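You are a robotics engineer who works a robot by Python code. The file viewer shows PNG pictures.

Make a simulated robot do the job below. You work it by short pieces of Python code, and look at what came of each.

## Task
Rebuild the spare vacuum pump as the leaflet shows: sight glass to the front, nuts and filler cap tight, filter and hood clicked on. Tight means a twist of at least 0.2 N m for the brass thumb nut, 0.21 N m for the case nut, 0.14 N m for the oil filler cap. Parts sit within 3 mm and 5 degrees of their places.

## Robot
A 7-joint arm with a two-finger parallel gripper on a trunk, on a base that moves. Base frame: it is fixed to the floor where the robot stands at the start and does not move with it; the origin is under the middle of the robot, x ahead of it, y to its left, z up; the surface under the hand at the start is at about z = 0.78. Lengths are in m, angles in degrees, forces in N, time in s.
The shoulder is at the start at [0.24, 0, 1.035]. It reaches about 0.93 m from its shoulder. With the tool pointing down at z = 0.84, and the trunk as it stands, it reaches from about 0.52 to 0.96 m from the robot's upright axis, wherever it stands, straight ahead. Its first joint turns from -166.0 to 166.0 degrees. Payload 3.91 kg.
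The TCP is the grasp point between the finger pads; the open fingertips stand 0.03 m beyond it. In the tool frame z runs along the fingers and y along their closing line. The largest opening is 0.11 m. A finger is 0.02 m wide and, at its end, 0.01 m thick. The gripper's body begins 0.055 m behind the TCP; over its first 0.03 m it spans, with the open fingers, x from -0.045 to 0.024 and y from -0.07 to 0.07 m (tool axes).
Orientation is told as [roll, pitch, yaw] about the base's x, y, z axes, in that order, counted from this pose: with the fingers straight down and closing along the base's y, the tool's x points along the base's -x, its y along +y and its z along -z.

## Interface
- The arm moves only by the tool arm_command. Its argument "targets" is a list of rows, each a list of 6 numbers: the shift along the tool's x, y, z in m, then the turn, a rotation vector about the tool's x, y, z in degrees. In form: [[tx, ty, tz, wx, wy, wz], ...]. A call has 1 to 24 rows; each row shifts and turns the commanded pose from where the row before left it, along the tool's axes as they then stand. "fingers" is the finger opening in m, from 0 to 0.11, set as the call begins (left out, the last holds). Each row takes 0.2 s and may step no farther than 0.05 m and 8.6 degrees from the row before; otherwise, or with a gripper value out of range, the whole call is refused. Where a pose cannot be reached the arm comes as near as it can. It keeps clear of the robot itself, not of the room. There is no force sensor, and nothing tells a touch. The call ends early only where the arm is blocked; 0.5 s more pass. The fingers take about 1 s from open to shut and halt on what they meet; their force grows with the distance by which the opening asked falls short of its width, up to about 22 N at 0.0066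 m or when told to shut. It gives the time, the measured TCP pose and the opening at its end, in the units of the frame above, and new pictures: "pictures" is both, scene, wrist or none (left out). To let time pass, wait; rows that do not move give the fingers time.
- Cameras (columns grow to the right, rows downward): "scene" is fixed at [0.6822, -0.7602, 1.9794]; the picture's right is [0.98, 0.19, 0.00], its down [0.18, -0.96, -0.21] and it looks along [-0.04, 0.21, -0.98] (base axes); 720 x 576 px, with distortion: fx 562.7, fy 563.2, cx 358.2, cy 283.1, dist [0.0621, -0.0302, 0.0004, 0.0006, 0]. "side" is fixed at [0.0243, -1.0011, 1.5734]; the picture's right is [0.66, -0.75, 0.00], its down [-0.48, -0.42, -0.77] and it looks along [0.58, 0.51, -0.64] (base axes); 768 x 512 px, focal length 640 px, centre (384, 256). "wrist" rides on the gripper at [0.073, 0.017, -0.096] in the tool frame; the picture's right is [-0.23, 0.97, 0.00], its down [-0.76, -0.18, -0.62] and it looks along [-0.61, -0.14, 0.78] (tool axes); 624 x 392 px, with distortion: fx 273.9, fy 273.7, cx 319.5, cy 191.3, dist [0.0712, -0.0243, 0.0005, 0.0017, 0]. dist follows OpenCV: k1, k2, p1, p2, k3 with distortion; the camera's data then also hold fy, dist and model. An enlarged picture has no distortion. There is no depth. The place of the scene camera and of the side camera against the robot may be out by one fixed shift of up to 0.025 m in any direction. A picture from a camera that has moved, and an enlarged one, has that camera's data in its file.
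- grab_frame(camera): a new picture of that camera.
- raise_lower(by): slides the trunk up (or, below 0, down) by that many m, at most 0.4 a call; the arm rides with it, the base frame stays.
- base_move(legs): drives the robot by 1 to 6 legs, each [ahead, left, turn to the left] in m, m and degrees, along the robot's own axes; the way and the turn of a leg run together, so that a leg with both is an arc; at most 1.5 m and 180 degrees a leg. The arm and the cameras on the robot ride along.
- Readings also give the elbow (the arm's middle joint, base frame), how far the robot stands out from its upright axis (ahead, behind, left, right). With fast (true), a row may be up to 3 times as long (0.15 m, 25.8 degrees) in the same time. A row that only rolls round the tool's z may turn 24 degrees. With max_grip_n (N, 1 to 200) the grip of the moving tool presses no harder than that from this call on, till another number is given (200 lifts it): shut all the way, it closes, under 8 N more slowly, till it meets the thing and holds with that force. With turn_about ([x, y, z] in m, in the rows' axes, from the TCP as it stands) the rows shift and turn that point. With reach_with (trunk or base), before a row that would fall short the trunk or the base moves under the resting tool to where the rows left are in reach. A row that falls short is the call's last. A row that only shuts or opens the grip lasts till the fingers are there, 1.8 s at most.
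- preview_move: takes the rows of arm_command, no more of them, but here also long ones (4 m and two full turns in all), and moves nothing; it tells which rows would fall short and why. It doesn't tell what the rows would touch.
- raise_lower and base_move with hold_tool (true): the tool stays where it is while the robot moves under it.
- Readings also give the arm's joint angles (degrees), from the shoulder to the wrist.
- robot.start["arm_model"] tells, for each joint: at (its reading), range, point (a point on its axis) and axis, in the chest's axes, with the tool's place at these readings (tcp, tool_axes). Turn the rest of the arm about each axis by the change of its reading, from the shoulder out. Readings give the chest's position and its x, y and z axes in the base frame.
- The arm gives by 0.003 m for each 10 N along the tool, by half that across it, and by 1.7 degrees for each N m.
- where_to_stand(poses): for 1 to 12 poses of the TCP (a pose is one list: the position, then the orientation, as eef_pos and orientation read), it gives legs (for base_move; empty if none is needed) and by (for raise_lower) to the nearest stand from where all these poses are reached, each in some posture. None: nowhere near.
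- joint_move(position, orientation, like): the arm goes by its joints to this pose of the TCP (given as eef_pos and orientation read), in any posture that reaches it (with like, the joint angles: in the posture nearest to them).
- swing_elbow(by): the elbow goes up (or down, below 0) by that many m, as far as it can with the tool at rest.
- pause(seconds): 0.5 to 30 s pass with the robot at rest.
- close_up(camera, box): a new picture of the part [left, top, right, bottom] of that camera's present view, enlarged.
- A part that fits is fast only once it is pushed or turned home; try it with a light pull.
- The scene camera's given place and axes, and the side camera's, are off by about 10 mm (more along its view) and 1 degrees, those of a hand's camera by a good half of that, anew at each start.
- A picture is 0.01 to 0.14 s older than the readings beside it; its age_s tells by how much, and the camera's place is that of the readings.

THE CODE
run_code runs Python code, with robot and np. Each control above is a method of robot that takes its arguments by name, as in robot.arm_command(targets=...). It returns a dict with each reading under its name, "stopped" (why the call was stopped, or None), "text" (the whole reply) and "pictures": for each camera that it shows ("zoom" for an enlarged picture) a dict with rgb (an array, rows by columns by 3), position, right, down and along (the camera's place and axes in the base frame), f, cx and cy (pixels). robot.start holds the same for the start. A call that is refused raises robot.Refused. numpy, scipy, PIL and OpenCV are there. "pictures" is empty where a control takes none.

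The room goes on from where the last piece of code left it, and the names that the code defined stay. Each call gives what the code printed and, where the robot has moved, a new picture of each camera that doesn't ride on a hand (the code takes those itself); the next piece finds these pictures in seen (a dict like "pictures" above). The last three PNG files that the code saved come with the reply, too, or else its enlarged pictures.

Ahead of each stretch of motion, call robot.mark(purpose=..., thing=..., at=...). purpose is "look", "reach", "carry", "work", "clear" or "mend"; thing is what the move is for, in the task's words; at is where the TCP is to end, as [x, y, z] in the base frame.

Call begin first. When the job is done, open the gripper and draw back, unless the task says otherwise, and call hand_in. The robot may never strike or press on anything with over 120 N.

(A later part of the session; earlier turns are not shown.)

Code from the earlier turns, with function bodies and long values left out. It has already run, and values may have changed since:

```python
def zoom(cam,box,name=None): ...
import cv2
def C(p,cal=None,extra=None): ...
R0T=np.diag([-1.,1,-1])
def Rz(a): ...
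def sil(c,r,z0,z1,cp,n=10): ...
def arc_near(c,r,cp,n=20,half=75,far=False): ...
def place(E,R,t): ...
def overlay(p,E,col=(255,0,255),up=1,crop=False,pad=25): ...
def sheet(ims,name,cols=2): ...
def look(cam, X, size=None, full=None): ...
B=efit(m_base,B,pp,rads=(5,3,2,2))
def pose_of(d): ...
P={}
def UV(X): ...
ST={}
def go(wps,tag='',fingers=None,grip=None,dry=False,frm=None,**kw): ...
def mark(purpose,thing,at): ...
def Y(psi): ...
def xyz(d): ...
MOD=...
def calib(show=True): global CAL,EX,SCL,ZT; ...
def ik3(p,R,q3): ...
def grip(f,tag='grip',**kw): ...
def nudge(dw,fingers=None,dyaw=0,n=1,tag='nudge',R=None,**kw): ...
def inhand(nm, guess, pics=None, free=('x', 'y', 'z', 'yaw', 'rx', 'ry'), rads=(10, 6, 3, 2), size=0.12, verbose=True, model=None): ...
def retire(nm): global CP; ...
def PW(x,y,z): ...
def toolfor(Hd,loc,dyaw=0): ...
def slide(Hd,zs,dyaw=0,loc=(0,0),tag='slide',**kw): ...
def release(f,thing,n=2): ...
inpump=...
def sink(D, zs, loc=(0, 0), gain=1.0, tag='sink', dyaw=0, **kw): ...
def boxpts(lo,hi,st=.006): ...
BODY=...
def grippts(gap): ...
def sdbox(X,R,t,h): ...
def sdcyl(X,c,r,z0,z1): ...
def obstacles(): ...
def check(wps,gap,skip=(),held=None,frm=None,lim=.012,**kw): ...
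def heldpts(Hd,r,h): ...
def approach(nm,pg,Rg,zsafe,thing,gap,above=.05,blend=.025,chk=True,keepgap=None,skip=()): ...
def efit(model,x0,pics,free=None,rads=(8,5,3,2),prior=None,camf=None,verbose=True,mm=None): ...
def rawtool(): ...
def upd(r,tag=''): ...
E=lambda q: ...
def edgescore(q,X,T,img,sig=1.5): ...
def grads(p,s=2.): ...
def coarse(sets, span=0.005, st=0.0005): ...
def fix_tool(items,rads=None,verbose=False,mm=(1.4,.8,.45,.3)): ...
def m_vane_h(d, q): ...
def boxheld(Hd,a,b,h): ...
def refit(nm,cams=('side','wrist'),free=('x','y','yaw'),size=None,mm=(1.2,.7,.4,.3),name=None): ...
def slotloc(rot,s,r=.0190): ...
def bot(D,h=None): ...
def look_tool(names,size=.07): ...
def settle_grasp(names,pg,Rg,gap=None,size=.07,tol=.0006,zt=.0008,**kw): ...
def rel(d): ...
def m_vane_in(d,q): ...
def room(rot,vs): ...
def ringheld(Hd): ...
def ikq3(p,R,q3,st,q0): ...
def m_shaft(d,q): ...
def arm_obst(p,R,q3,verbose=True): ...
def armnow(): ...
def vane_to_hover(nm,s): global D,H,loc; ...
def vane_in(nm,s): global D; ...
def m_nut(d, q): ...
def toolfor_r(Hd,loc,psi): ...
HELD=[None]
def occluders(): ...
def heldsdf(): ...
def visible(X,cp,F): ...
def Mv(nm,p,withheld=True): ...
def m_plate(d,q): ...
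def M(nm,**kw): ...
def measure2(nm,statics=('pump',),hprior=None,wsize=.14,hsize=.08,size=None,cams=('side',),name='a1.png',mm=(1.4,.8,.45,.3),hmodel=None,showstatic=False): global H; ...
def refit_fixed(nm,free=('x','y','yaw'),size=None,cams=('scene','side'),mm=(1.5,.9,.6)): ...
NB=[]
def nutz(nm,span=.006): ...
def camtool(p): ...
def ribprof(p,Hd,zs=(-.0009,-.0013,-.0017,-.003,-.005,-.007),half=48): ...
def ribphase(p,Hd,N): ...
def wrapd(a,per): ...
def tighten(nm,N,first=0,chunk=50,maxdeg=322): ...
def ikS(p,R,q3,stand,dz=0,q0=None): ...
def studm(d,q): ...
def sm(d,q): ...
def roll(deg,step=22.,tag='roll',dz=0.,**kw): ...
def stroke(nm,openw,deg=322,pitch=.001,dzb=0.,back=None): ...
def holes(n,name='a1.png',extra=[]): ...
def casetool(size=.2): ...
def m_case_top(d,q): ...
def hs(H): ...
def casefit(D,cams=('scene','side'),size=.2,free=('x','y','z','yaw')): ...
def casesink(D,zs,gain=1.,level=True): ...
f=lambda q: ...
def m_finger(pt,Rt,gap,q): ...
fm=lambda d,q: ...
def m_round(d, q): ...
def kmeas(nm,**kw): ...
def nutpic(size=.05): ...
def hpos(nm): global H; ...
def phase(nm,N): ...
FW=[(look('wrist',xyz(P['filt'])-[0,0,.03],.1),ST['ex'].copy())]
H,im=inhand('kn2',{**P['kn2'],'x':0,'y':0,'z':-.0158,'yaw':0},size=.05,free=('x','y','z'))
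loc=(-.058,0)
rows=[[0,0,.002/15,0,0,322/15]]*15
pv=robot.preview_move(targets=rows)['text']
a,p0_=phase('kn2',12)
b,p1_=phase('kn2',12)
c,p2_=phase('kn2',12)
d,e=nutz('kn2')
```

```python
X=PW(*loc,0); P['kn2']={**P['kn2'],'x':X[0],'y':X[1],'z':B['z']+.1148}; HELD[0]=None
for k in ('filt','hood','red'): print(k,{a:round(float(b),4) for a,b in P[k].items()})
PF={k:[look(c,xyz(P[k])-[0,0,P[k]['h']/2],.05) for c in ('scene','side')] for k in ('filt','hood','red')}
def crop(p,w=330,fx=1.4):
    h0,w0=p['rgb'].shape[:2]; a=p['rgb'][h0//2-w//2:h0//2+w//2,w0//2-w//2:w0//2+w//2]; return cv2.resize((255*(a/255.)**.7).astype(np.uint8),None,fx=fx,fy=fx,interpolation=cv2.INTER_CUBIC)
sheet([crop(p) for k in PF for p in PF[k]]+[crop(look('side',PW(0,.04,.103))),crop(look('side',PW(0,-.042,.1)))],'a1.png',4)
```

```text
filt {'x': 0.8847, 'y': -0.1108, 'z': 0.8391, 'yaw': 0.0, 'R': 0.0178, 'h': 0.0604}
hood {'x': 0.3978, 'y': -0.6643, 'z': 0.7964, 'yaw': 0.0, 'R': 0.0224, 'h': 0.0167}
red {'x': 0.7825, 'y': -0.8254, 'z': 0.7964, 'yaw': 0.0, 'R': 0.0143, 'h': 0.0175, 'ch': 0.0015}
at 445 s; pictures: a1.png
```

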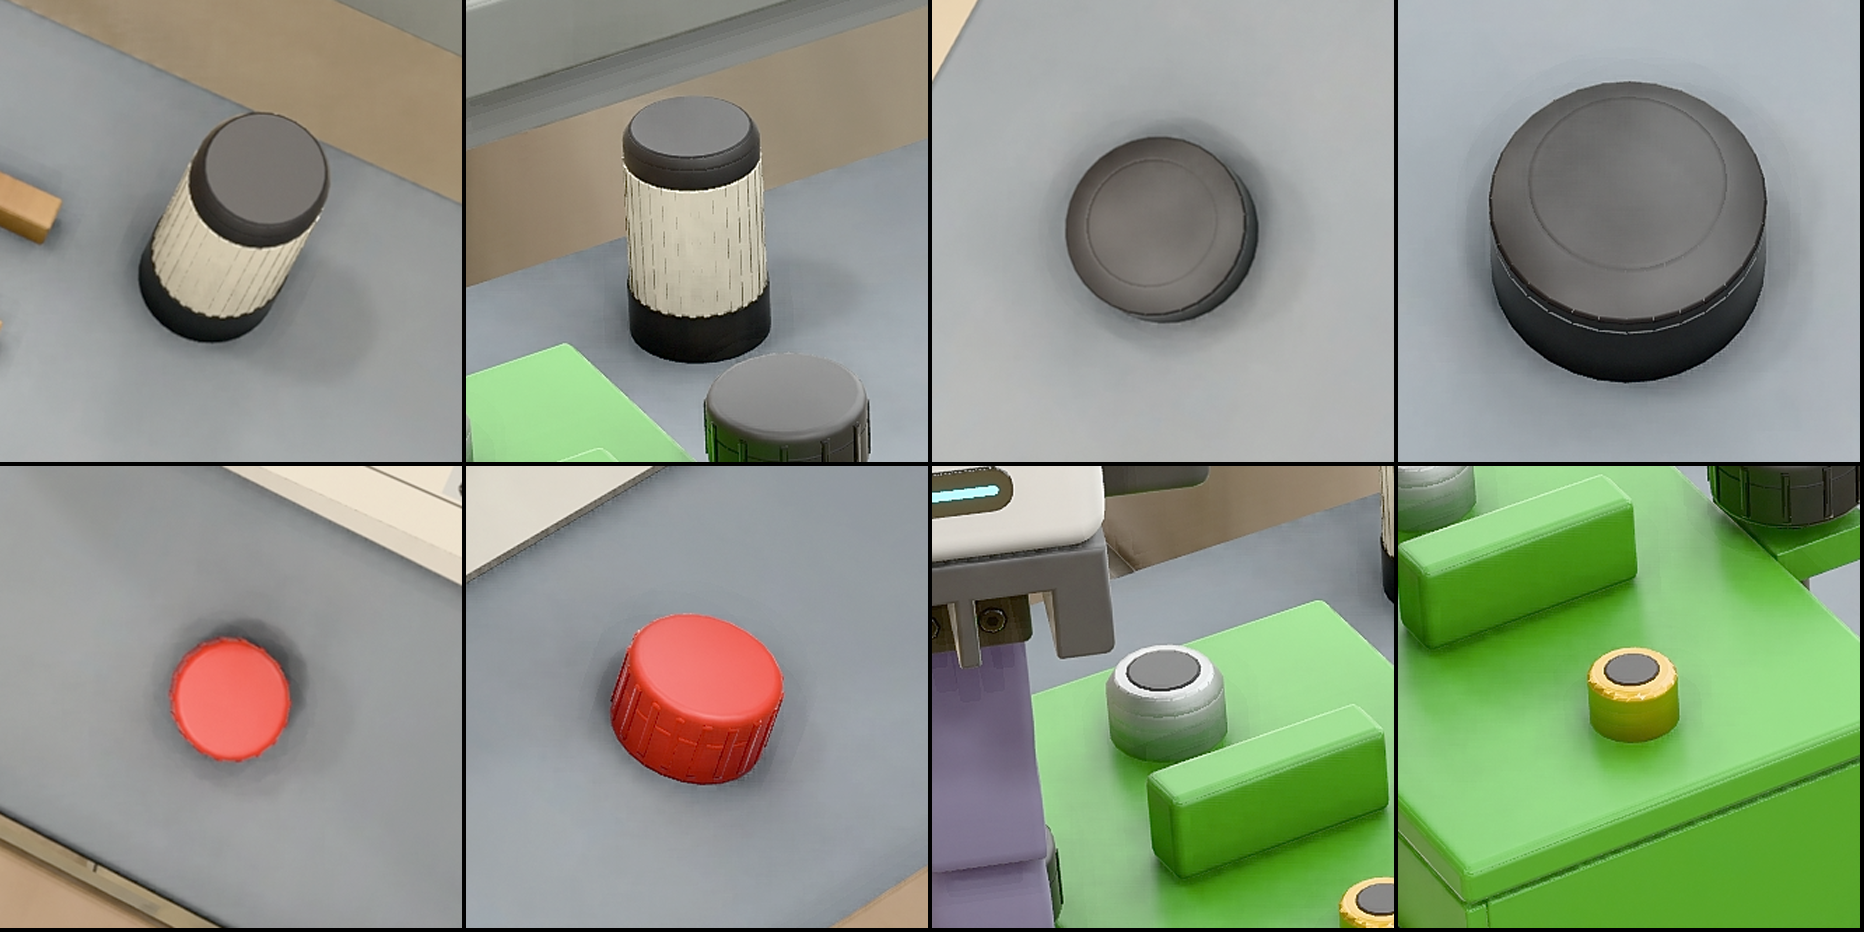

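```python
def m_filt(d,q):
    R,t=pose_of(d); cp=R.T@(q['position']-t)
    E=[arc_near([0,0,0],d['rt'],cp,16,85),arc_near([0,0,0],d['rt'],cp,8,35,far=True),arc_near([0,0,-d['z1']],d['R1'],cp,14,60),arc_near([0,0,-d['z2']],d['R1'],cp,14,60),arc_near([0,0,-d['h']],d['R'],cp,18,70)]
    E+=sil([0,0],d['R1'],-d['z2']+.004,-d['z1']-.004,cp,8)+sil([0,0],d['R'],-d['h']+.002,-d['z2']-.003,cp,4)
    return place(E,R,t)
d={**P['filt'],'rt':.0153,'z1':.0125,'z2':.046,'R1':.0176,'R':.0183}
pics=PF['filt']+[FW[0][0]]; exs={id(FW[0][0]['rgb']):FW[0][1]}
camf=lambda p,d:C(p,extra=exs[id(p['rgb'])]) if id(p['rgb']) in exs else C(p)
d=efit(m_filt,d,pics,free=['x','y','z','rt','z1','z2','R1','R','h'],mm=(2.5,1.5,.9,.5),camf=camf); print(d['z']-d['h'],ZT)
P['filt']=d; MOD['filt']=m_filt
ims=[overlay(camf(p,d),lambda q:m_filt(d,q),crop=380,pad=40) for p in pics]
def m_hood(d,q):  # origin: top centre of the dome; rim at depth zr
    R,t=pose_of(d); cp=R.T@(q['position']-t)
    E=[arc_near([0,0,-d['zr']],d['R'],cp,22,78,far=True),arc_near([0,0,-d['h']],d['R'],cp,18,68)]+sil([0,0],d['R'],-d['h']+.003,-d['zr']-.002,cp,5)
    return place(E,R,t)
h={**P['hood'],'z':P['hood']['z']+.004,'zr':.004,'h':.0207}
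h=efit(m_hood,h,PF['hood'],free=['x','y','z','R','h'],mm=(1.5,.9,.5)); print(h['z']-h['h']); P['hood']=h; MOD['hood']=m_hood
ims+=[overlay(C(p),lambda q:m_hood(h,q),crop=380,pad=40) for p in PF['hood']]
r={**P['red'],'f':.0018,'fb':.0005,'rib':.0003,'R':.014}
r=efit(m_round,r,PF['red'],free=['x','y','z','R','h'],mm=(1.5,.9,.5)); print(r['z']-r['h']); P['red']=r; MOD['red']=m_round
ims+=[overlay(C(p),lambda q:m_round(r,q),crop=380,pad=40) for p in PF['red']]
sheet(ims,'a1.png',4)
```

```text
fit [(63, 94, 0.21), (71, 94, 0.37), (52, 94, 0.71)] {'x': 0.8853, 'y': -0.10958, 'z': 0.84037, 'rt': 0.01578, 'z1': 0.01626, 'z2': 0.04849, 'R1': 0.01717, 'R': 0.01884, 'h': 0.06163}
0.7787429161721169 0.7787530558842495
fit [(50, 50, 0.1), (50, 50, 0.13)] {'x': 0.39806, 'y': -0.66381, 'z': 0.79993, 'R': 0.02243, 'h': 0.02078}
0.7791517555215765
fit [(50, 54, 0.34), (54, 54, 0.1)] {'x': 0.78231, 'y': -0.82538, 'z': 0.79666, 'R': 0.01395, 'h': 0.01801}
0.7786421872356042
at 445 s; pictures: a1.png
```

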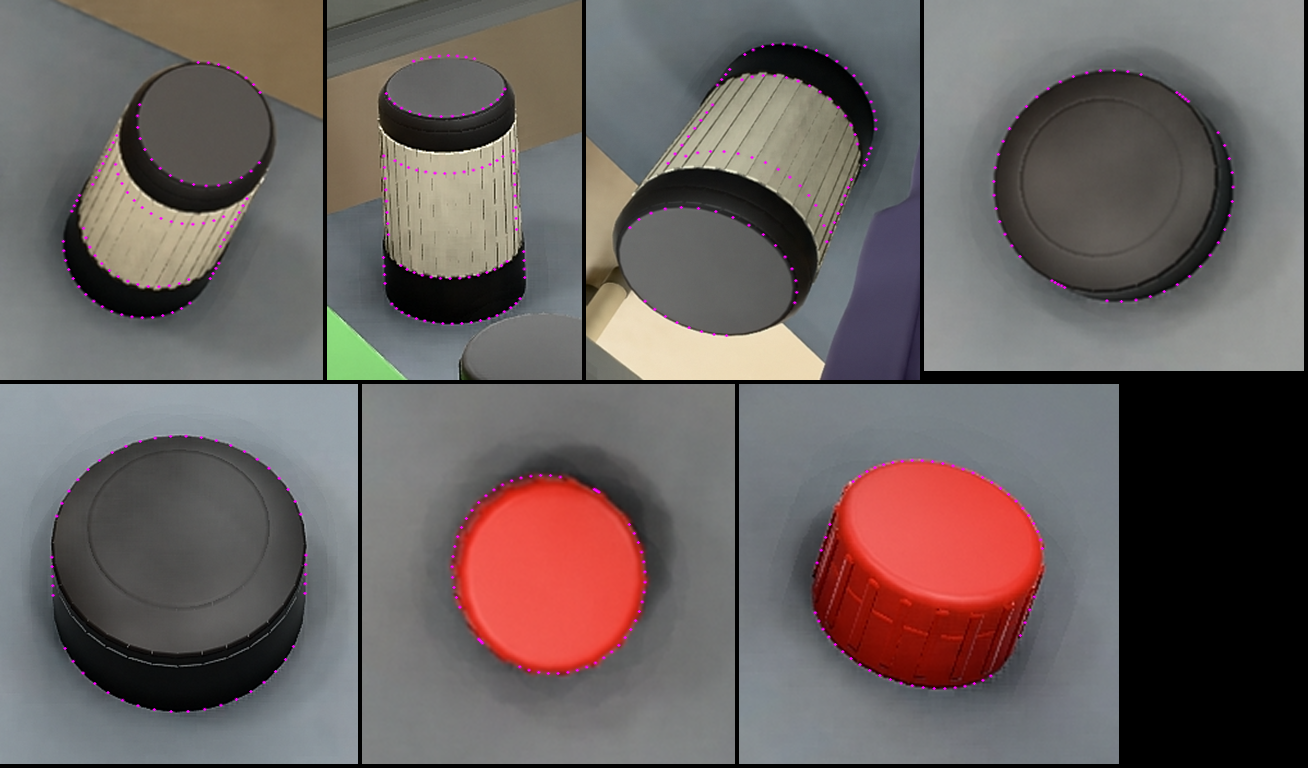

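```python
d={**P['filt'],'z1':.0102,'R1':.018,'z2':.048,'R':.0186}
d=efit(m_filt,d,pics,free=['x','y','z','rt','z1','z2','R1','R','h'],mm=(1.2,.8,.5),camf=camf); print(d['z']-d['h'],ZT); P['filt']=d
sheet([overlay(camf(p,d),lambda q:m_filt(d,q),crop=380,pad=40) for p in pics],'a1.png',4)
pg=xyz(P['filt'])+[0,0,.0]
for psi in (0,45,90): print(psi,ik3(pg,Y(psi),95)[0].round(0))
c=P['case']; Rc,tc=pose_of(c); sp=tc+Rc@[0,c['y1'],0]; print('spigot',inpump({**c,'x':sp[0],'y':sp[1]}))
Hf={**P['filt'],'x':0,'y':0,'z':0.,'yaw':0,'rx':0,'ry':0}
for psi in (-15.6,20,45,74.4,110,164.4):
    pt=sp+[0,0,.061]; print(psi,ik3(pt,Y(psi),80)[0].round(0),end=' '); check([(pt,Y(psi))],.05,frm=(pt+[0,0,.05],Y(psi)),lim=.03)
```

```text
fit [(85, 94, 0.3), (83, 94, 0.28), (47, 94, 0.92)] {'x': 0.88546, 'y': -0.10938, 'z': 0.83996, 'rt': 0.01571, 'z1': 0.00916, 'z2': 0.04772, 'R1': 0.01785, 'R': 0.01887, 'h': 0.06138}
0.7785804573388143 0.7787530558842495
0 [-58.  81.  95.  53.  95.  80. 168.]
45 [-58.  81.  95.  53.  95.  80. 123.]
90 [-418.   81.   95.   53.  455.   80.   78.]
spigot mm [ 0.97 39.32 95.86] dyaw 0.05 tilt 0.00 0.00
-15.6 [-73. 105.  80. 133.  72.  87. 119.] near: {'case': (22.1, 0.83), 'handle': (13.0, 0.83)}
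20 [-73. 105.  80. 133.  72.  87.  83.] near: {'kn1': (21.7, 0.83), 'case': (22.1, 0.83), 'handle': (13.0, 0.83)}
45 [-73. 105.  80. 133.  72.  87.  58.] near: {'kn1': (22.5, 0.83), 'case': (22.1, 0.83), 'handle': (15.7, 0.83)}
74.4 [-73. 105.  80. 133.  72.  87.  29.] near: {'kn1': (24.8, 0.83), 'kn2': (25.9, 0.83), 'case': (22.1, 0.83), 'handle': (27.4, 0.83)}
110 [-73. 105.  80. 133.  72.  87.  -7.] near: {'kn2': (24.1, 0.83), 'case': (22.1, 0.83), 'handle': (14.1, 0.83)}
164.4 [-73. 105.  80. 133.  72.  87. 299.] near: {'case': (22.1, 0.83), 'handle': (13.0, 0.83)}
at 445 s; pictures: a1.png
```

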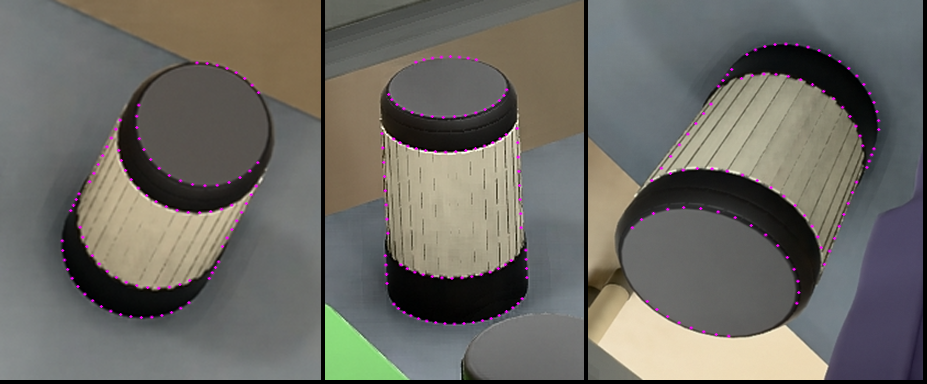

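```python
pg=xyz(P['filt'])-[0,0,.003]; Rg=Y(48); p0=ST['p'].copy()
wp=[(np.array([p0[0],p0[1],1.09]),ST['R'],.025),(np.array([pg[0],pg[1],1.02]),Rg,.08),(pg+[0,0,.055],None)]
m=check(wp,.04,lim=.025,skip=('kn2',)); m2=check([(pg,Rg)],.052,frm=(pg+[0,0,.055],Rg),lim=.03)
if min(m,m2)>4:
    release(.04,'case nut'); p0=ST['p'].copy(); wp[0]=(np.array([p0[0],p0[1],1.09]),ST['R'],.025)
    mark('reach','filter',pg); go(wp,'to filt',w=42); armnow()
    p=look('wrist',xyz(P['filt'])-[0,0,.02],.09); HELD[0]='filt'; m=Mv('filt',p,False); HELD[0]=None; fix_tool([(m,p)],verbose=True); hs(rel(P['filt']))
    sheet([overlay(C(p,extra=ST['ex']),m),ST['w']['rgb']],'a1.png',2)
```

```text
near: {'studF': (16.8, 0.0), 'filt': (22.0, 0.98), 'case': (15.0, 0.0), 'handle': (22.4, 0.0)}
near: {'filt': (7.2, 0.33)}
t=445.4 p=[0.5072, -0.3768, 1.0283] uv=[ 0.59  -0.225  1.028] o=[0.1, 0.1, -36.5] gap=0.0398 q=[-68.2, 90.4, 76.6, 144.8, 78.9, 97.4, 123.7] elbow=[0.479 0.115 1.181] stop=None
17 rows
t=449.2 p=[0.8865, -0.109, 0.8904] uv=[0.883 0.135 0.89 ] o=[-0.2, -0.1, 47.8] gap=0.0398 q=[-59.3, 84.4, 93.1, 56.4, 92.8, 84.2, 119.3] elbow=[0.527 0.079 1.133] stop=None
arm axis now near: {}
fit [(77, 94, 0.32)] {'cx': -0.00028, 'cy': 0.00075, 'cz': 0.00016, 'rz_': -0.03}
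tool [ 0.8852 -0.109   0.891 ] rpy [-0.19  0.01 47.83] minus reading [-0.7  0.4  0.5]
{'x': -0.03, 'y': -0.28, 'z': -51.05, 'yaw': -47.83, 'rx': 0.19, 'ry': -0.01}
at 449 s; pictures: scene, side, a1.png
```

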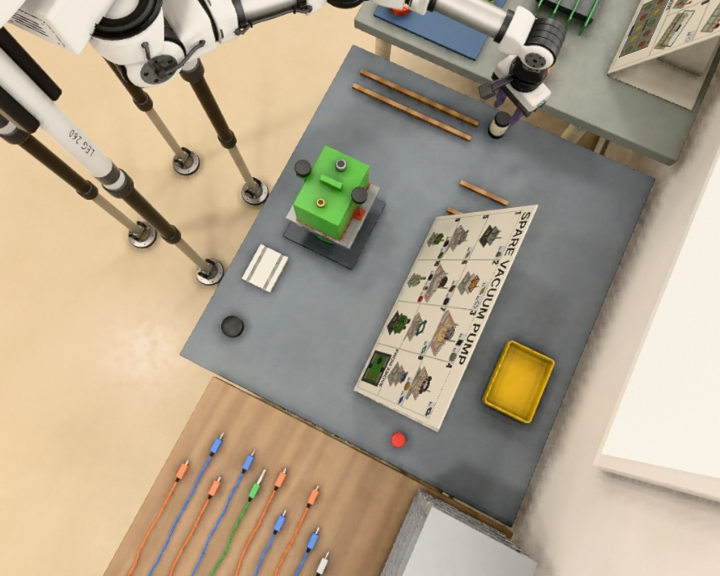

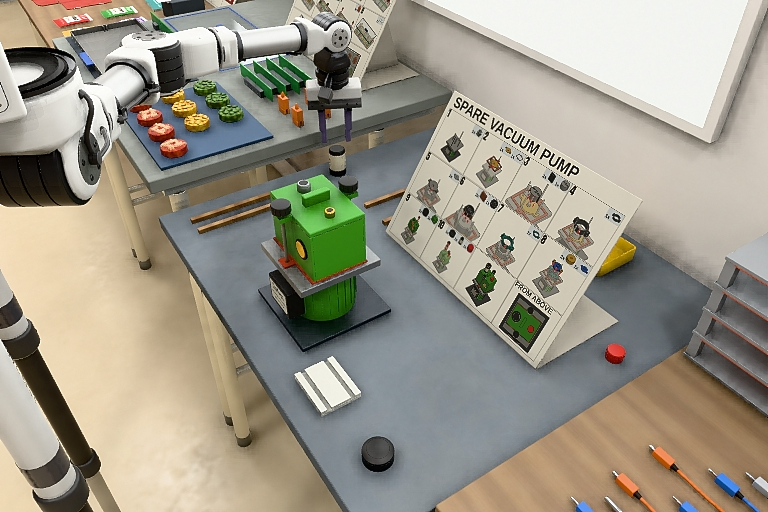

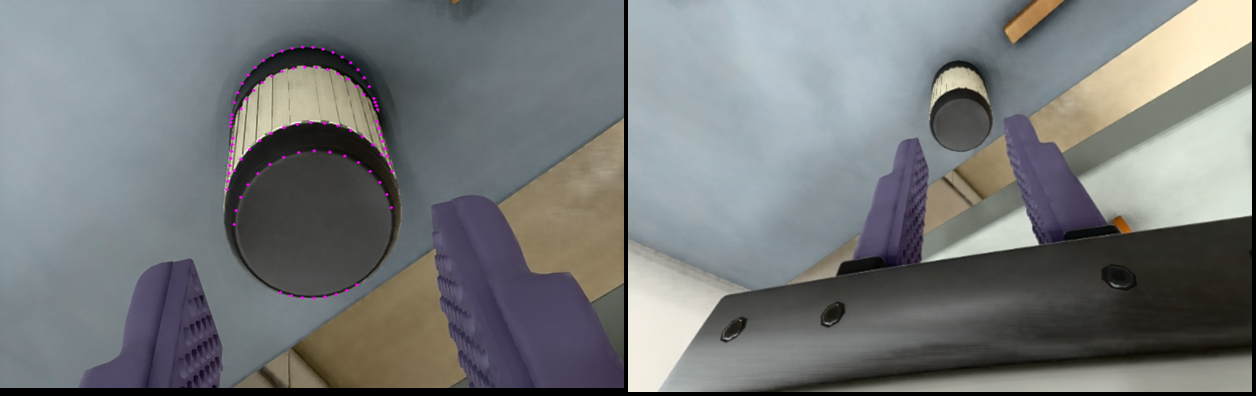

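```python
go([(pg,Rg)],'at',v=.06,vend=.03,dend=.008,fingers=.052)
p=look('wrist',xyz(P['filt'])-[0,0,.02],.09); HELD[0]='filt'; m=Mv('filt',p,False); fix_tool([(m,p)],verbose=True); g=rel(P['filt']); hs(g)
if abs(g['y'])>.0009 or abs(g['x'])>.0025: nudge((ST['R']@R0T)@np.array([g['x'],g['y'],0])*.9)
grip(0.0)
H,im=inhand('filt',{**g,'yaw':0,'y':0},size=.09,free=('x','y','z','rx','ry'),rads=(6,4,2)); hs(H); sheet(im,'a1.png',2)
```

```text
6 rows
t=450.9 p=[0.8845, -0.1107, 0.835] uv=[0.881 0.133 0.835] o=[0.0, 0.3, 48.1] gap=0.052 q=[-57.6, 80.2, 95.2, 52.6, 94.4, 80.2, 120.6] elbow=[0.531 0.073 1.106] stop=None
fit [(83, 94, 0.28)] {'cx': 0.0007, 'cy': -0.00094, 'cz': -0.00049, 'rz_': -0.01}
tool [ 0.8845 -0.1103  0.8354] rpy [-0.    0.35 48.11] minus reading [ 0.4 -0.3 -0. ]
{'x': 1.32, 'y': -0.07, 'z': 4.61, 'yaw': -48.11, 'rx': 0.0, 'ry': -0.35}
t=451.8 p=[0.8847, -0.1097, 0.8364] uv=[0.881 0.134 0.836] o=[0.0, 0.3, 48.1] gap=0.0351 q=[-57.7, 80.3, 95.2, 52.7, 94.4, 80.2, 120.5] elbow=[0.531 0.073 1.106] stop=None
fit [(82, 94, 0.26)] {'x': 0.00129, 'y': -0.00012, 'z': 0.00354, 'rx': 0.02, 'ry': -0.25}
{'x': 1.29, 'y': -0.12, 'z': 3.54, 'yaw': 0.0, 'rx': 0.02, 'ry': -0.25}
at 452 s; pictures: scene, side, a1.png
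```

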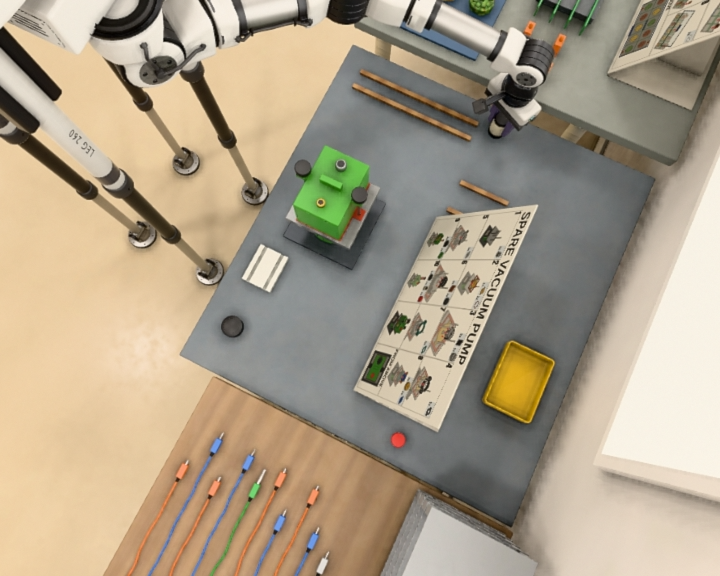

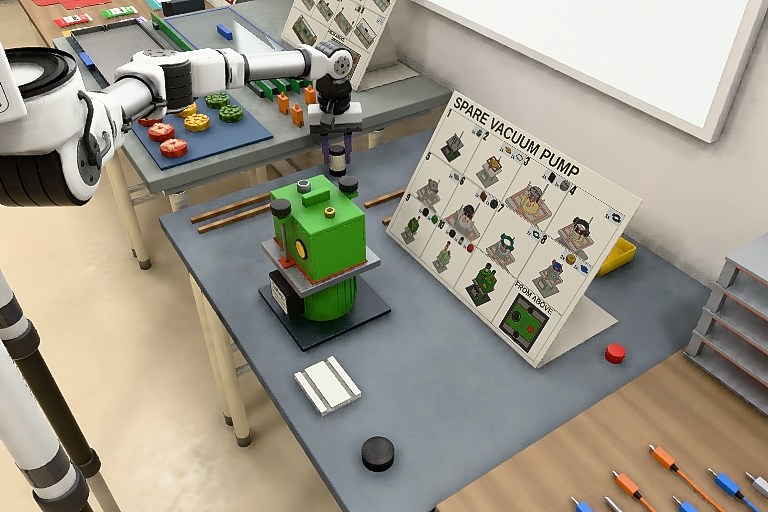

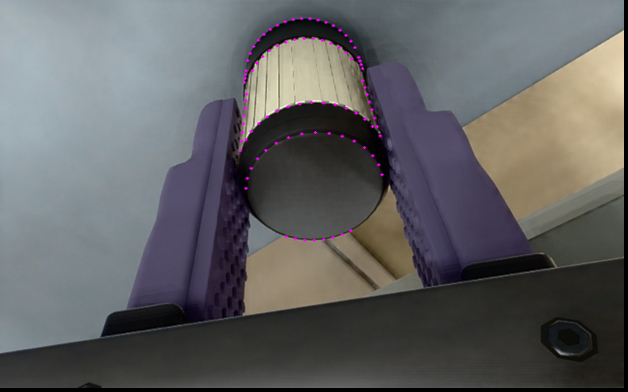

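```python
c,_=casefit(P['case']); P['case']=c; HELD[0]='filt'
Rc,tc=pose_of(c); sp=tc+Rc@[0,c['y1'],0]; loc=tuple((Rz(-B['yaw'])@(sp-PW(0,0,0)))[:2]); print(loc)
pt,Rt=toolfor(H,(*loc,.1765),48-B['yaw']); p0=ST['p'].copy()
wp=[(np.array([p0[0],p0[1],1.11]),None,.13),(pt+[0,0,.035],Rt,.025),(pt,None)]
m=check(wp,.035,held=heldpts(H,.019,.0614),lim=.025,skip=('filt',))
if m>3:
    retire('filt'); P['filt']={**P['filt'],'x':0.,'y':2.,'z':0.}
    mark('carry','filter',toolfor(H,(*loc,.157),48-B['yaw'])[0]); r=go(wp,'carry filt',vend=.05,dend=.01)
    def fmeas(**kw):
        D=measure2('filt',statics=('case',),hprior=dict(x=.0006,y=.0003,z=.001,ry=.5),hsize=.09,wsize=.2,cams=('side','scene'),mm=(2,1.2,.7,.4),**kw)
        b=xyz(D)+pose_of(D)[0]@[0,0,-D['h']]; print('bottom off',((Rz(-B['yaw'])@(b-PW(*loc,0)))*1000).round(2)); return D
    if r: D=fmeas(showstatic=True)
```

```text
fit [(121, 143, 0.4), (124, 154, 0.46)] {'x': 0.56415, 'y': -0.39078, 'z': 0.99249, 'yaw': -15.51}
fixed cams: mm [ 0.36 -0.71 95.61] dyaw 0.07 tilt 0.00 0.00
(np.float64(0.00031577177117115255), np.float64(0.0393032382506618))
near: {'held-case': (9.7, 0.98), 'held-handle': (15.1, 0.98)}
18 rows
t=455.9 p=[0.5744, -0.3516, 1.0697] uv=[ 0.648 -0.183  1.07 ] o=[0.1, 0.1, 48.1] gap=0.0351 q=[-72.9, 102.1, 76.3, 133.2, 71.8, 91.4, 54.5] elbow=[0.446 0.114 1.255] stop=None
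tool [ 0.5729 -0.353   1.0696] rpy [ 0.03  0.15 48.14] minus reading [-1.  -1.   0.6]
fit [(40, 82, 0.45), (79, 94, 0.31), (80, 94, 0.36), (41, 53, 0.38)] {'cx': 3e-05, 'cy': -0.00083, 'cz': 0.00068, 'rz_': -0.02, 'x': 0.00141, 'y': -0.00012, 'z': 0.00336, 'ry': -0.2}
held: mm [ -0.11  39.27 175.66] dyaw 63.71 tilt 0.07 0.01
bottom off [ -0.45   0.04 114.27]
at 456 s; pictures: scene, side, a1.png
```

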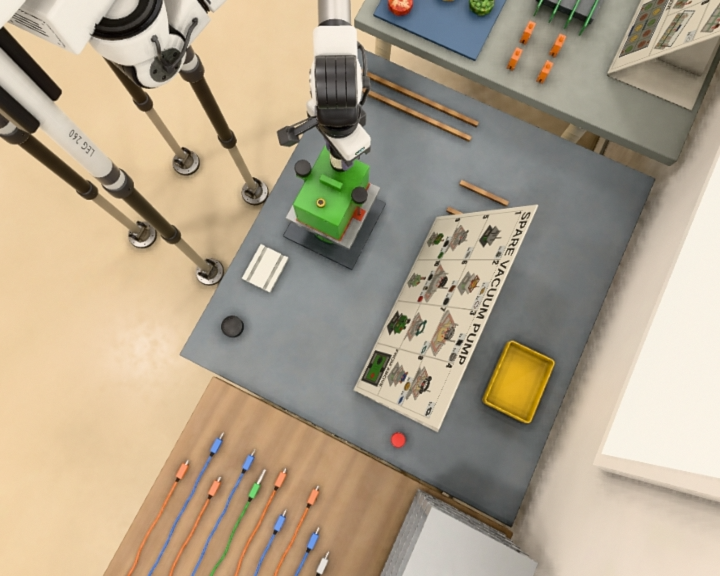

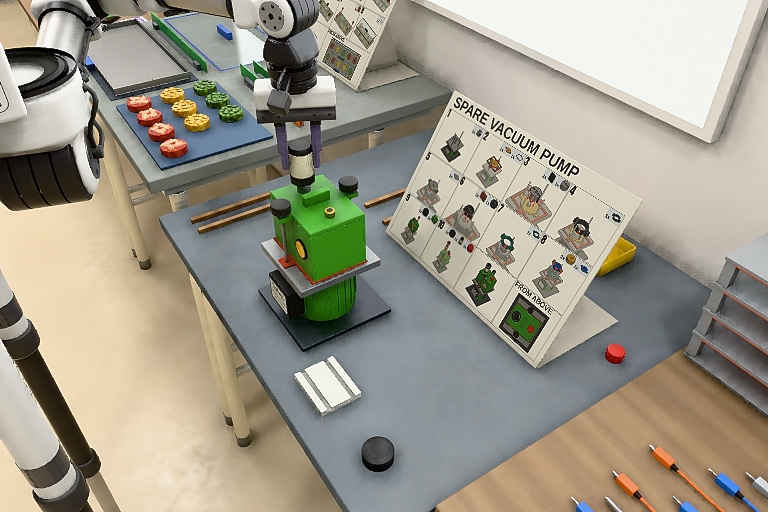

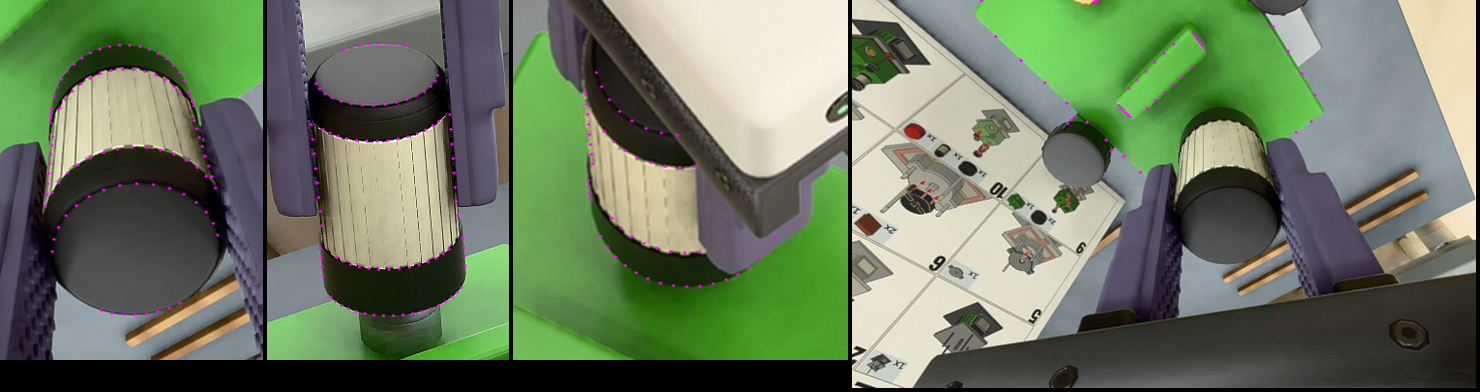

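```python
loc=(.00095,.0392); P['case']={**P['case'],'x':.5647,'y':-.3909,'z':.9927}
sink(D,[.174,.172,.1695],loc=loc,gain=.9); D=fmeas()
```

```text
t=456.8 p=[0.5746, -0.3534, 1.0623] uv=[ 0.649 -0.185  1.062] o=[0.2, 0.0, 48.1] gap=0.0351 q=[-72.4, 101.8, 77.4, 133.2, 72.8, 91.0, 54.2] elbow=[0.452 0.118 1.252] stop=None
tool [ 0.5756 -0.3551  1.0623] rpy [ 0.14  0.03 48.07] minus reading [ 0.6 -1.6  0.1]
fit [(34, 81, 0.5), (77, 94, 0.28), (81, 88, 0.27), (36, 50, 0.37)] {'cx': 0.0001, 'cy': -0.00155, 'cz': 0.00045, 'rz_': 0.09, 'x': 0.00131, 'y': -5e-05, 'z': 0.00347, 'ry': -0.21}
held: mm [  2.09  37.93 169.16] dyaw 63.71 tilt 0.24 -0.00
bottom off [  1.07  -1.02 107.78]
at 457 s; pictures: scene, side, a1.png
```

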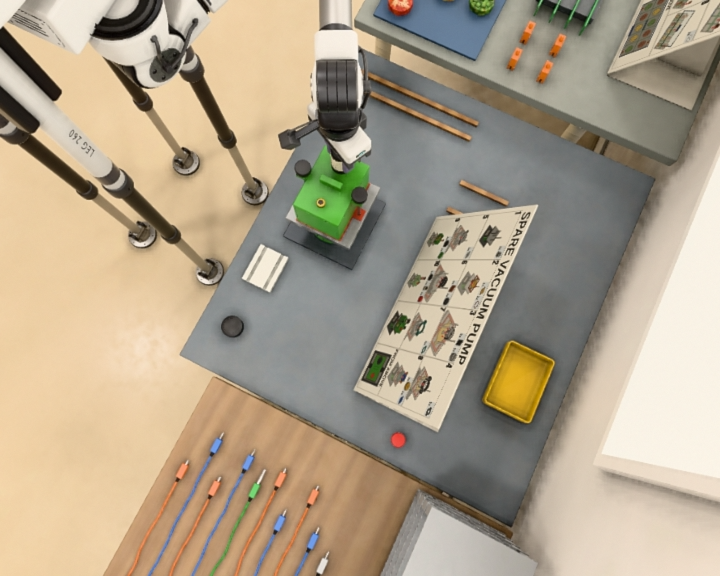

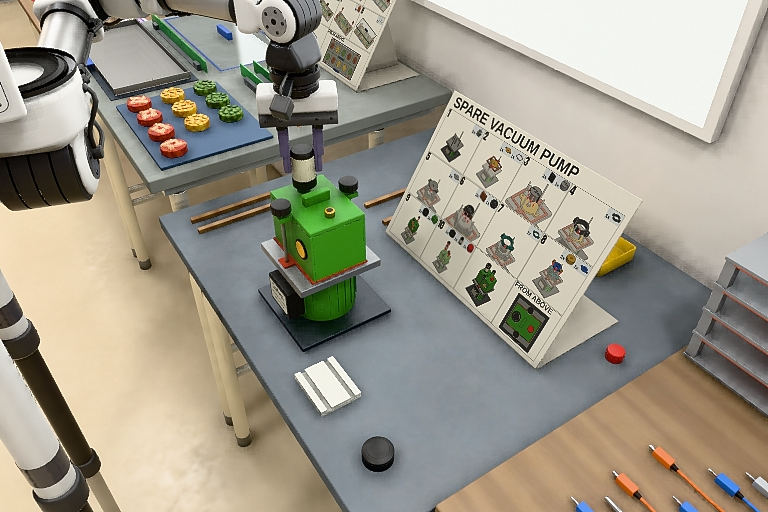

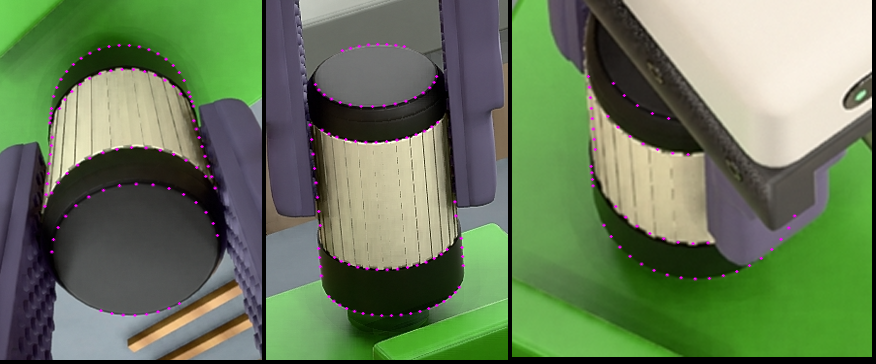

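```python
mark('work','filter',toolfor(H,(*loc,.157),48-B['yaw'])[0])
sink(D,[.1685,.1665,.164,.1615,.159,.157],loc=loc,gain=.7); D=fmeas(); hs(H)
```

```text
t=458.2 p=[0.5743, -0.3525, 1.0516] uv=[ 0.648 -0.184  1.052] o=[0.1, 0.0, 48.1] gap=0.0351 q=[-72.8, 101.1, 78.9, 134.0, 74.3, 90.1, 54.0] elbow=[0.447 0.117 1.245] stop=None
tool [ 0.5739 -0.3535  1.052 ] rpy [ 0.02  0.03 48.06] minus reading [-0.4 -1.1  0.4]
fit [(35, 82, 0.67), (78, 94, 0.32), (70, 81, 0.3), (40, 50, 0.27)] {'cx': -0.00054, 'cy': -0.00148, 'cz': 0.00018, 'rz_': 0.23, 'x': 0.00124, 'y': -7e-05, 'z': 0.00353, 'ry': -0.17}
held: mm [ -0.01  38.86 158.48] dyaw 63.79 tilt 0.13 -0.07
bottom off [-0.93 -0.18 97.1 ]
{'x': 1.24, 'y': -0.07, 'z': 3.53, 'yaw': 0.0, 'rx': 0.02, 'ry': -0.17}
at 458 s; pictures: scene, side, a1.png
```

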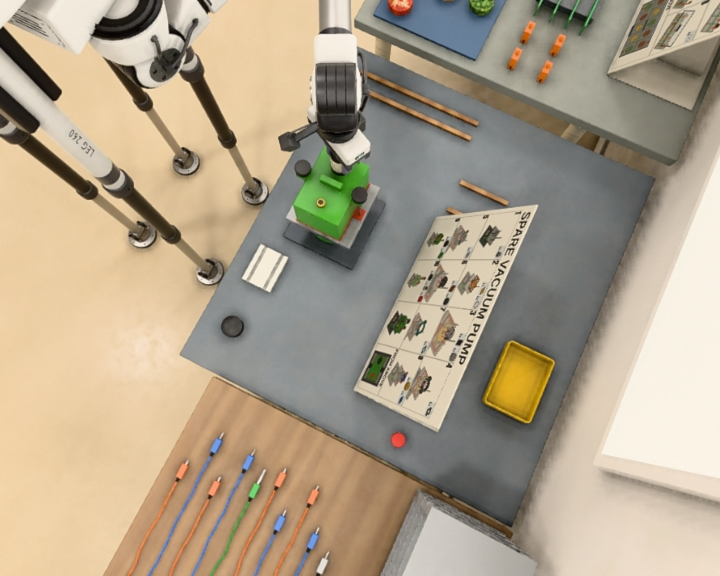

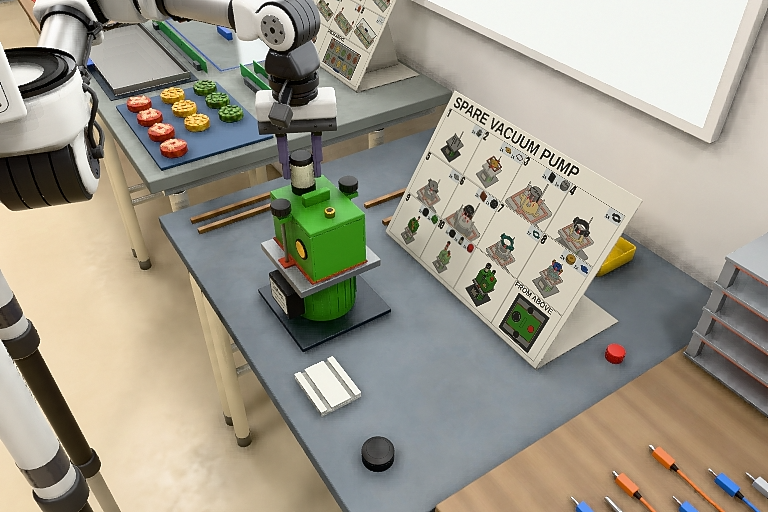

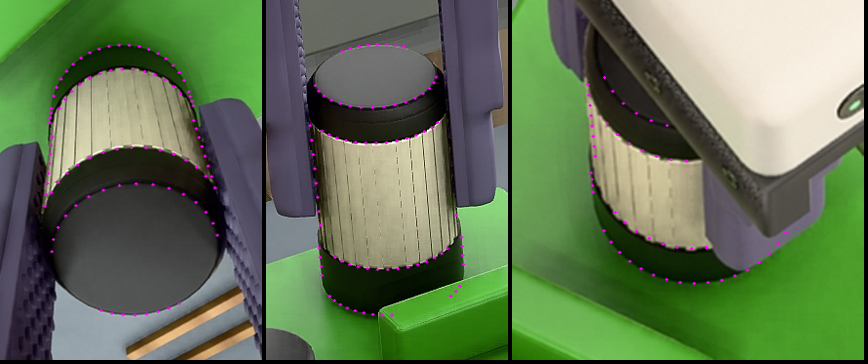

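```python
nudge(np.array([.0003,0,-.005]),n=4,tag='press'); D=fmeas(); hs(H)
```

```text
t=459.2 p=[0.5733, -0.3529, 1.0501] uv=[ 0.647 -0.185  1.05 ] o=[0.1, 0.1, 48.1] gap=0.0351 q=[-72.8, 100.9, 79.1, 133.9, 74.5, 90.0, 54.2] elbow=[0.45  0.118 1.244] stop=None
tool [ 0.5744 -0.3532  1.0507] rpy [ 0.06  0.15 48.11] minus reading [ 0.7 -0.8  0.3]
fit [(34, 82, 0.54), (77, 94, 0.35), (69, 79, 0.28), (39, 49, 0.26)] {'cx': 1e-05, 'cy': -0.00135, 'cz': 3e-05, 'rz_': 0.11, 'x': 0.00129, 'y': -6e-05, 'z': 0.00352, 'ry': -0.1}
held: mm [  0.44  39.39 157.46] dyaw 63.80 tilt 0.01 0.09
bottom off [-0.61  0.17 96.08]
{'x': 1.29, 'y': -0.06, 'z': 3.52, 'yaw': 0.0, 'rx': 0.02, 'ry': -0.1}
at 459 s; pictures: scene, side, a1.png
```

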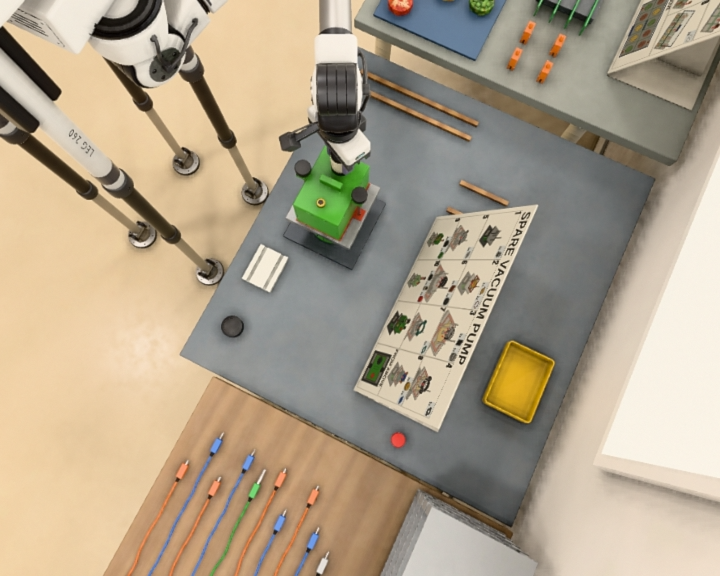

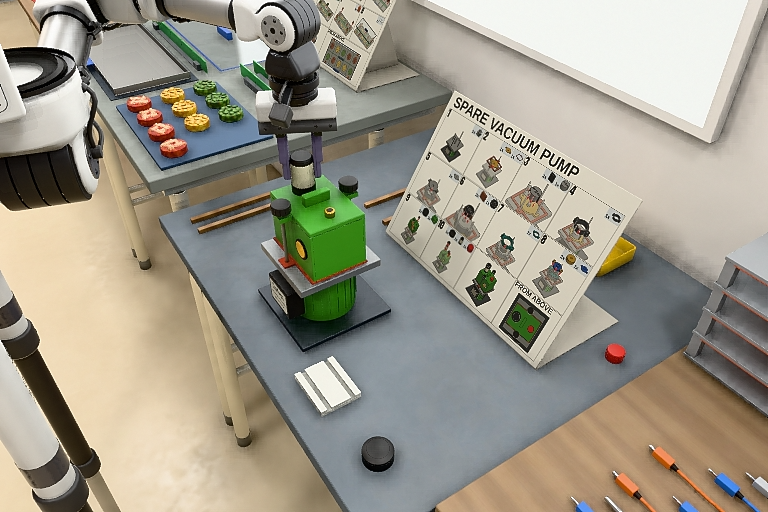

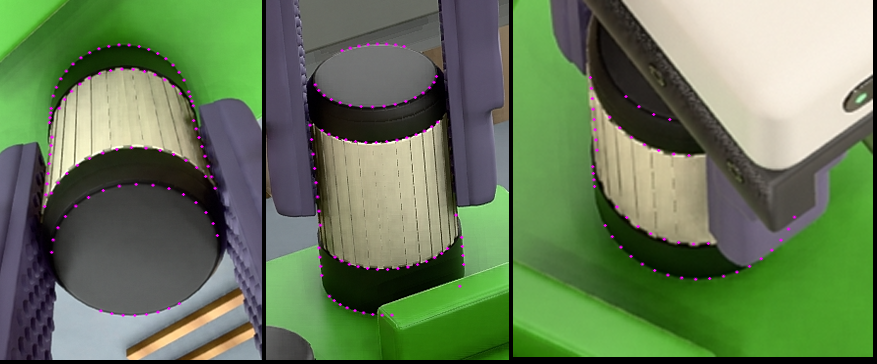

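```python
nudge(np.array([0,0,.005]),n=2,tag='unload')
nudge(np.array([0,0,.006]),n=4,tag='pull',max_grip_n=3)
H['z']-=.004
Df=efit(m_filt,D,[look('side',xyz(D)-[0,0,.03])],free=['z'],mm=(4,2,1,.5)); print(inpump(Df))
h,im=inhand('filt',H,size=.09,free=('z',),rads=(14,8,4,2)); hs(h)
p=look('side',xyz(D)-[0,0,.03]); sheet([overlay(C(p),lambda q:m_filt(D,q),crop=388,pad=45)]+im,'a1.png',2)
```

```text
t=459.8 p=[0.5733, -0.3529, 1.0502] uv=[ 0.647 -0.185  1.05 ] o=[0.1, 0.2, 48.1] gap=0.0351 q=[-72.8, 101.0, 79.0, 133.9, 74.3, 90.1, 54.2] elbow=[0.447 0.117 1.244] stop=None
t=460.9 p=[0.5739, -0.3538, 1.0552] uv=[ 0.648 -0.185  1.055] o=[0.2, 0.2, 48.1] gap=0.0358 q=[-72.9, 101.3, 78.3, 133.7, 73.6, 90.5, 54.3] elbow=[0.447 0.116 1.248] stop=None
fit [(72, 94, 0.29)] {'z': 1.05438}
mm [  0.44  39.39 157.5 ] dyaw 63.80 tilt 0.01 0.09
fit [(78, 94, 0.49)] {'z': -0.00161}
{'x': 1.29, 'y': -0.06, 'z': -1.61, 'yaw': 0.0, 'rx': 0.02, 'ry': -0.1}
at 461 s; pictures: scene, side, a1.png
```

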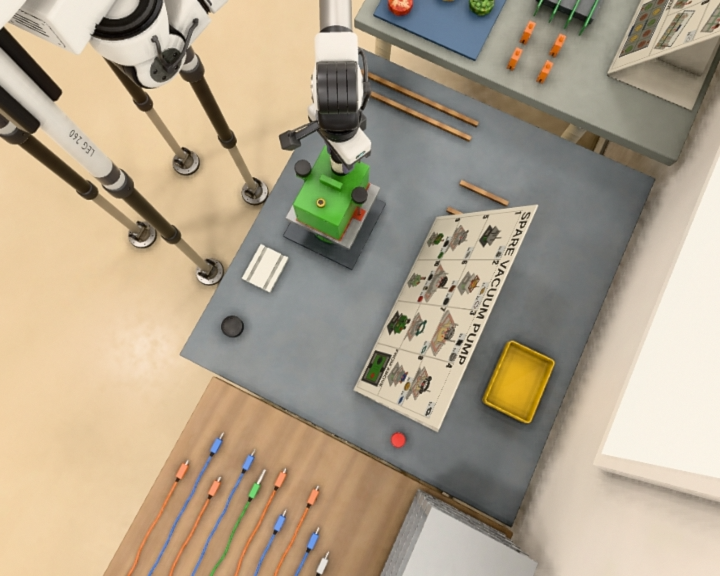

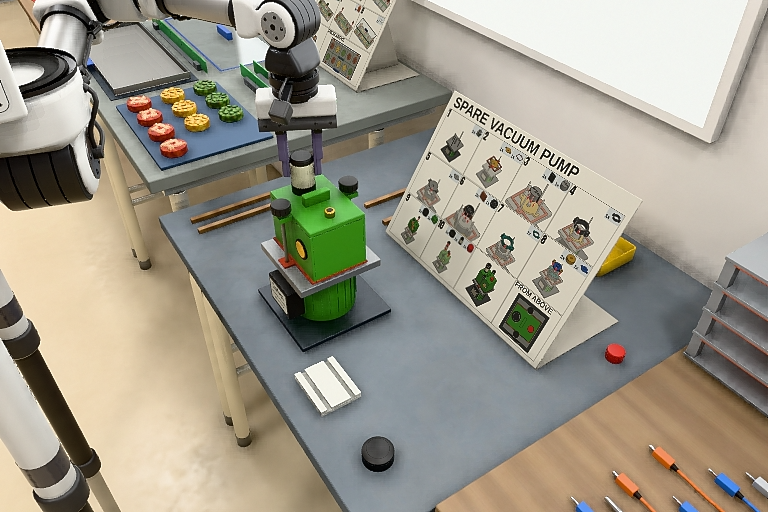

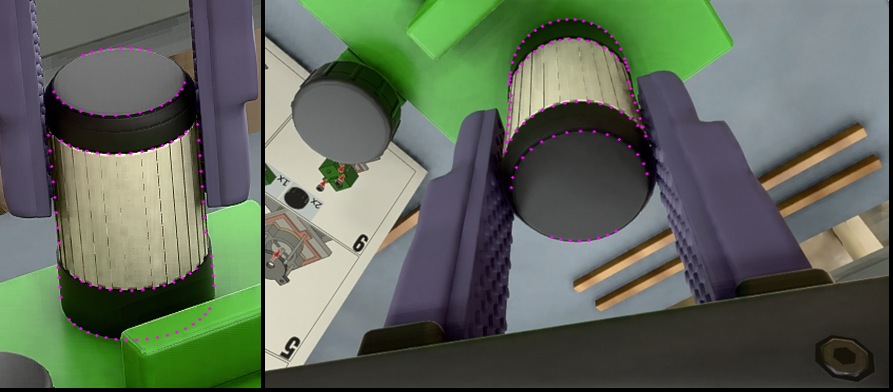

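```python
P['filt']={**Df,'rx':0,'ry':0}; HELD[0]=None
SE=(.12,-.38,-15.7)
pg=xyz(P['red'])+[0,0,.0155]; print(UV(pg))
for k,p in dict(red=pg,neck=PW(0,-.043,.132),hood=xyz(P['hood'])+[0,0,.012],top=PW(0,.04,.19)).items(): print(k,*ikS(p,Y(0),95 if p[2]<.9 else 80,SE))
for psi in range(-90,270,15):
    print(psi,end=' '); check([(pg,Y(psi))],.04,frm=(pg+[0,0,.25],Y(psi)),skip=('red',),lim=.04)
print(BODY.min(0),BODY.max(0))
a=zoom('scene',[330,330,570,522]); b=zoom('side',[520,170,768,400]); sheet([a['rgb'],b['rgb']],'a1.png',2)
```

```text
[ 0.976 -0.583  0.812]
red [-11.  78.  95.  58.  98.  79. 117.] 0.664 0.0 {'leaflet': 0.038, 'rack': 0.098} [ 0.71 -0.34  1.09]
neck [-93.  98.  80. 139.  77.  90. 117.] 0.316 0.0 {} [ 0.38 -0.02  1.22]
hood [-53.  50. 114. 143. 132. 109.  73.] 0.296 192.34 {'pumpplate': 0.039, 'studF': 0.037, 'studL': 0.097, 'studR': 0.092, 'shaft': 0.085, 'teal': 0.059, 'black': 0.059, 'grey': 0.06, 'brass': 0.067, 'blue': 0.061, 'rot2': 0.068, 'vk1': 0.089, 'vk2': 0.088, 'vb1': 0.089, 'vb2': 0.088, 'bn1': 0.084, 'bn2': 0.095, 'kn2': 0.062, 'case': 0.048, 'handle': 0.092, 'rot1': 0.067} [ 0.55 -0.18  0.93]
top [-106.  118.   80.  130.   62.   80.  140.] 0.369 0.0 {} [ 0.31 -0.07  1.34]
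-90 near: {'leaflet': (-3.0, 0.81), 'rack': (39.9, 0.58)}
-75 near: {'leaflet': (-3.0, 0.77)}
-60 near: {'leaflet': (-3.0, 0.96)}
-45 near: {'leaflet': (-3.0, 0.92)}
-30 near: {'leaflet': (-3.0, 0.54)}
-15 near: {'leaflet': (-3.0, 0.69), 'rack': (39.0, 0.65)}
0 near: {'leaflet': (-3.0, 0.58), 'rack': (37.4, 0.46)}
15 near: {'leaflet': (-3.0, 0.69), 'rack': (36.2, 0.46)}
30 near: {'leaflet': (-3.0, 0.73)}
45 near: {'leaflet': (-3.0, 0.69), 'rack': (38.3, 0.46)}
60 near: {'leaflet': (-3.0, 0.62), 'rack': (35.7, 0.46)}
75 near: {'leaflet': (-1.4, 0.38), 'rack': (39.0, 0.65)}
90 near: {'leaflet': (-3.0, 0.65)}
105 near: {'leaflet': (-3.0, 0.62), 'rack': (16.9, 0.58)}
120 near: {'leaflet': (-3.0, 0.46), 'rack': (-5.1, 0.62)}
135 near: {'leaflet': (-3.0, 0.69), 'rack': (-10.0, 0.62)}
150 near: {'leaflet': (-3.0, 0.54), 'rack': (-4.0, 0.62)}
165 near: {'leaflet': (-3.0, 0.69), 'rack': (22.0, 0.58)}
180 near: {'leaflet': (-3.0, 0.58), 'rack': (37.4, 0.46)}
195 near: {'leaflet': (-3.0, 0.69), 'rack': (36.2, 0.46)}
210 near: {'leaflet': (-3.0, 0.73)}
225 near: {'leaflet': (-3.0, 0.69), 'rack': (38.3, 0.46)}
240 near: {'leaflet': (-3.0, 0.46), 'rack': (35.7, 0.46)}
255 near: {'leaflet': (-3.0, 0.73), 'rack': (39.0, 0.65)}
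[-0.046 -0.055 -0.25 ] [ 0.107  0.055 -0.055]
at 461 s; pictures: a1.png
```

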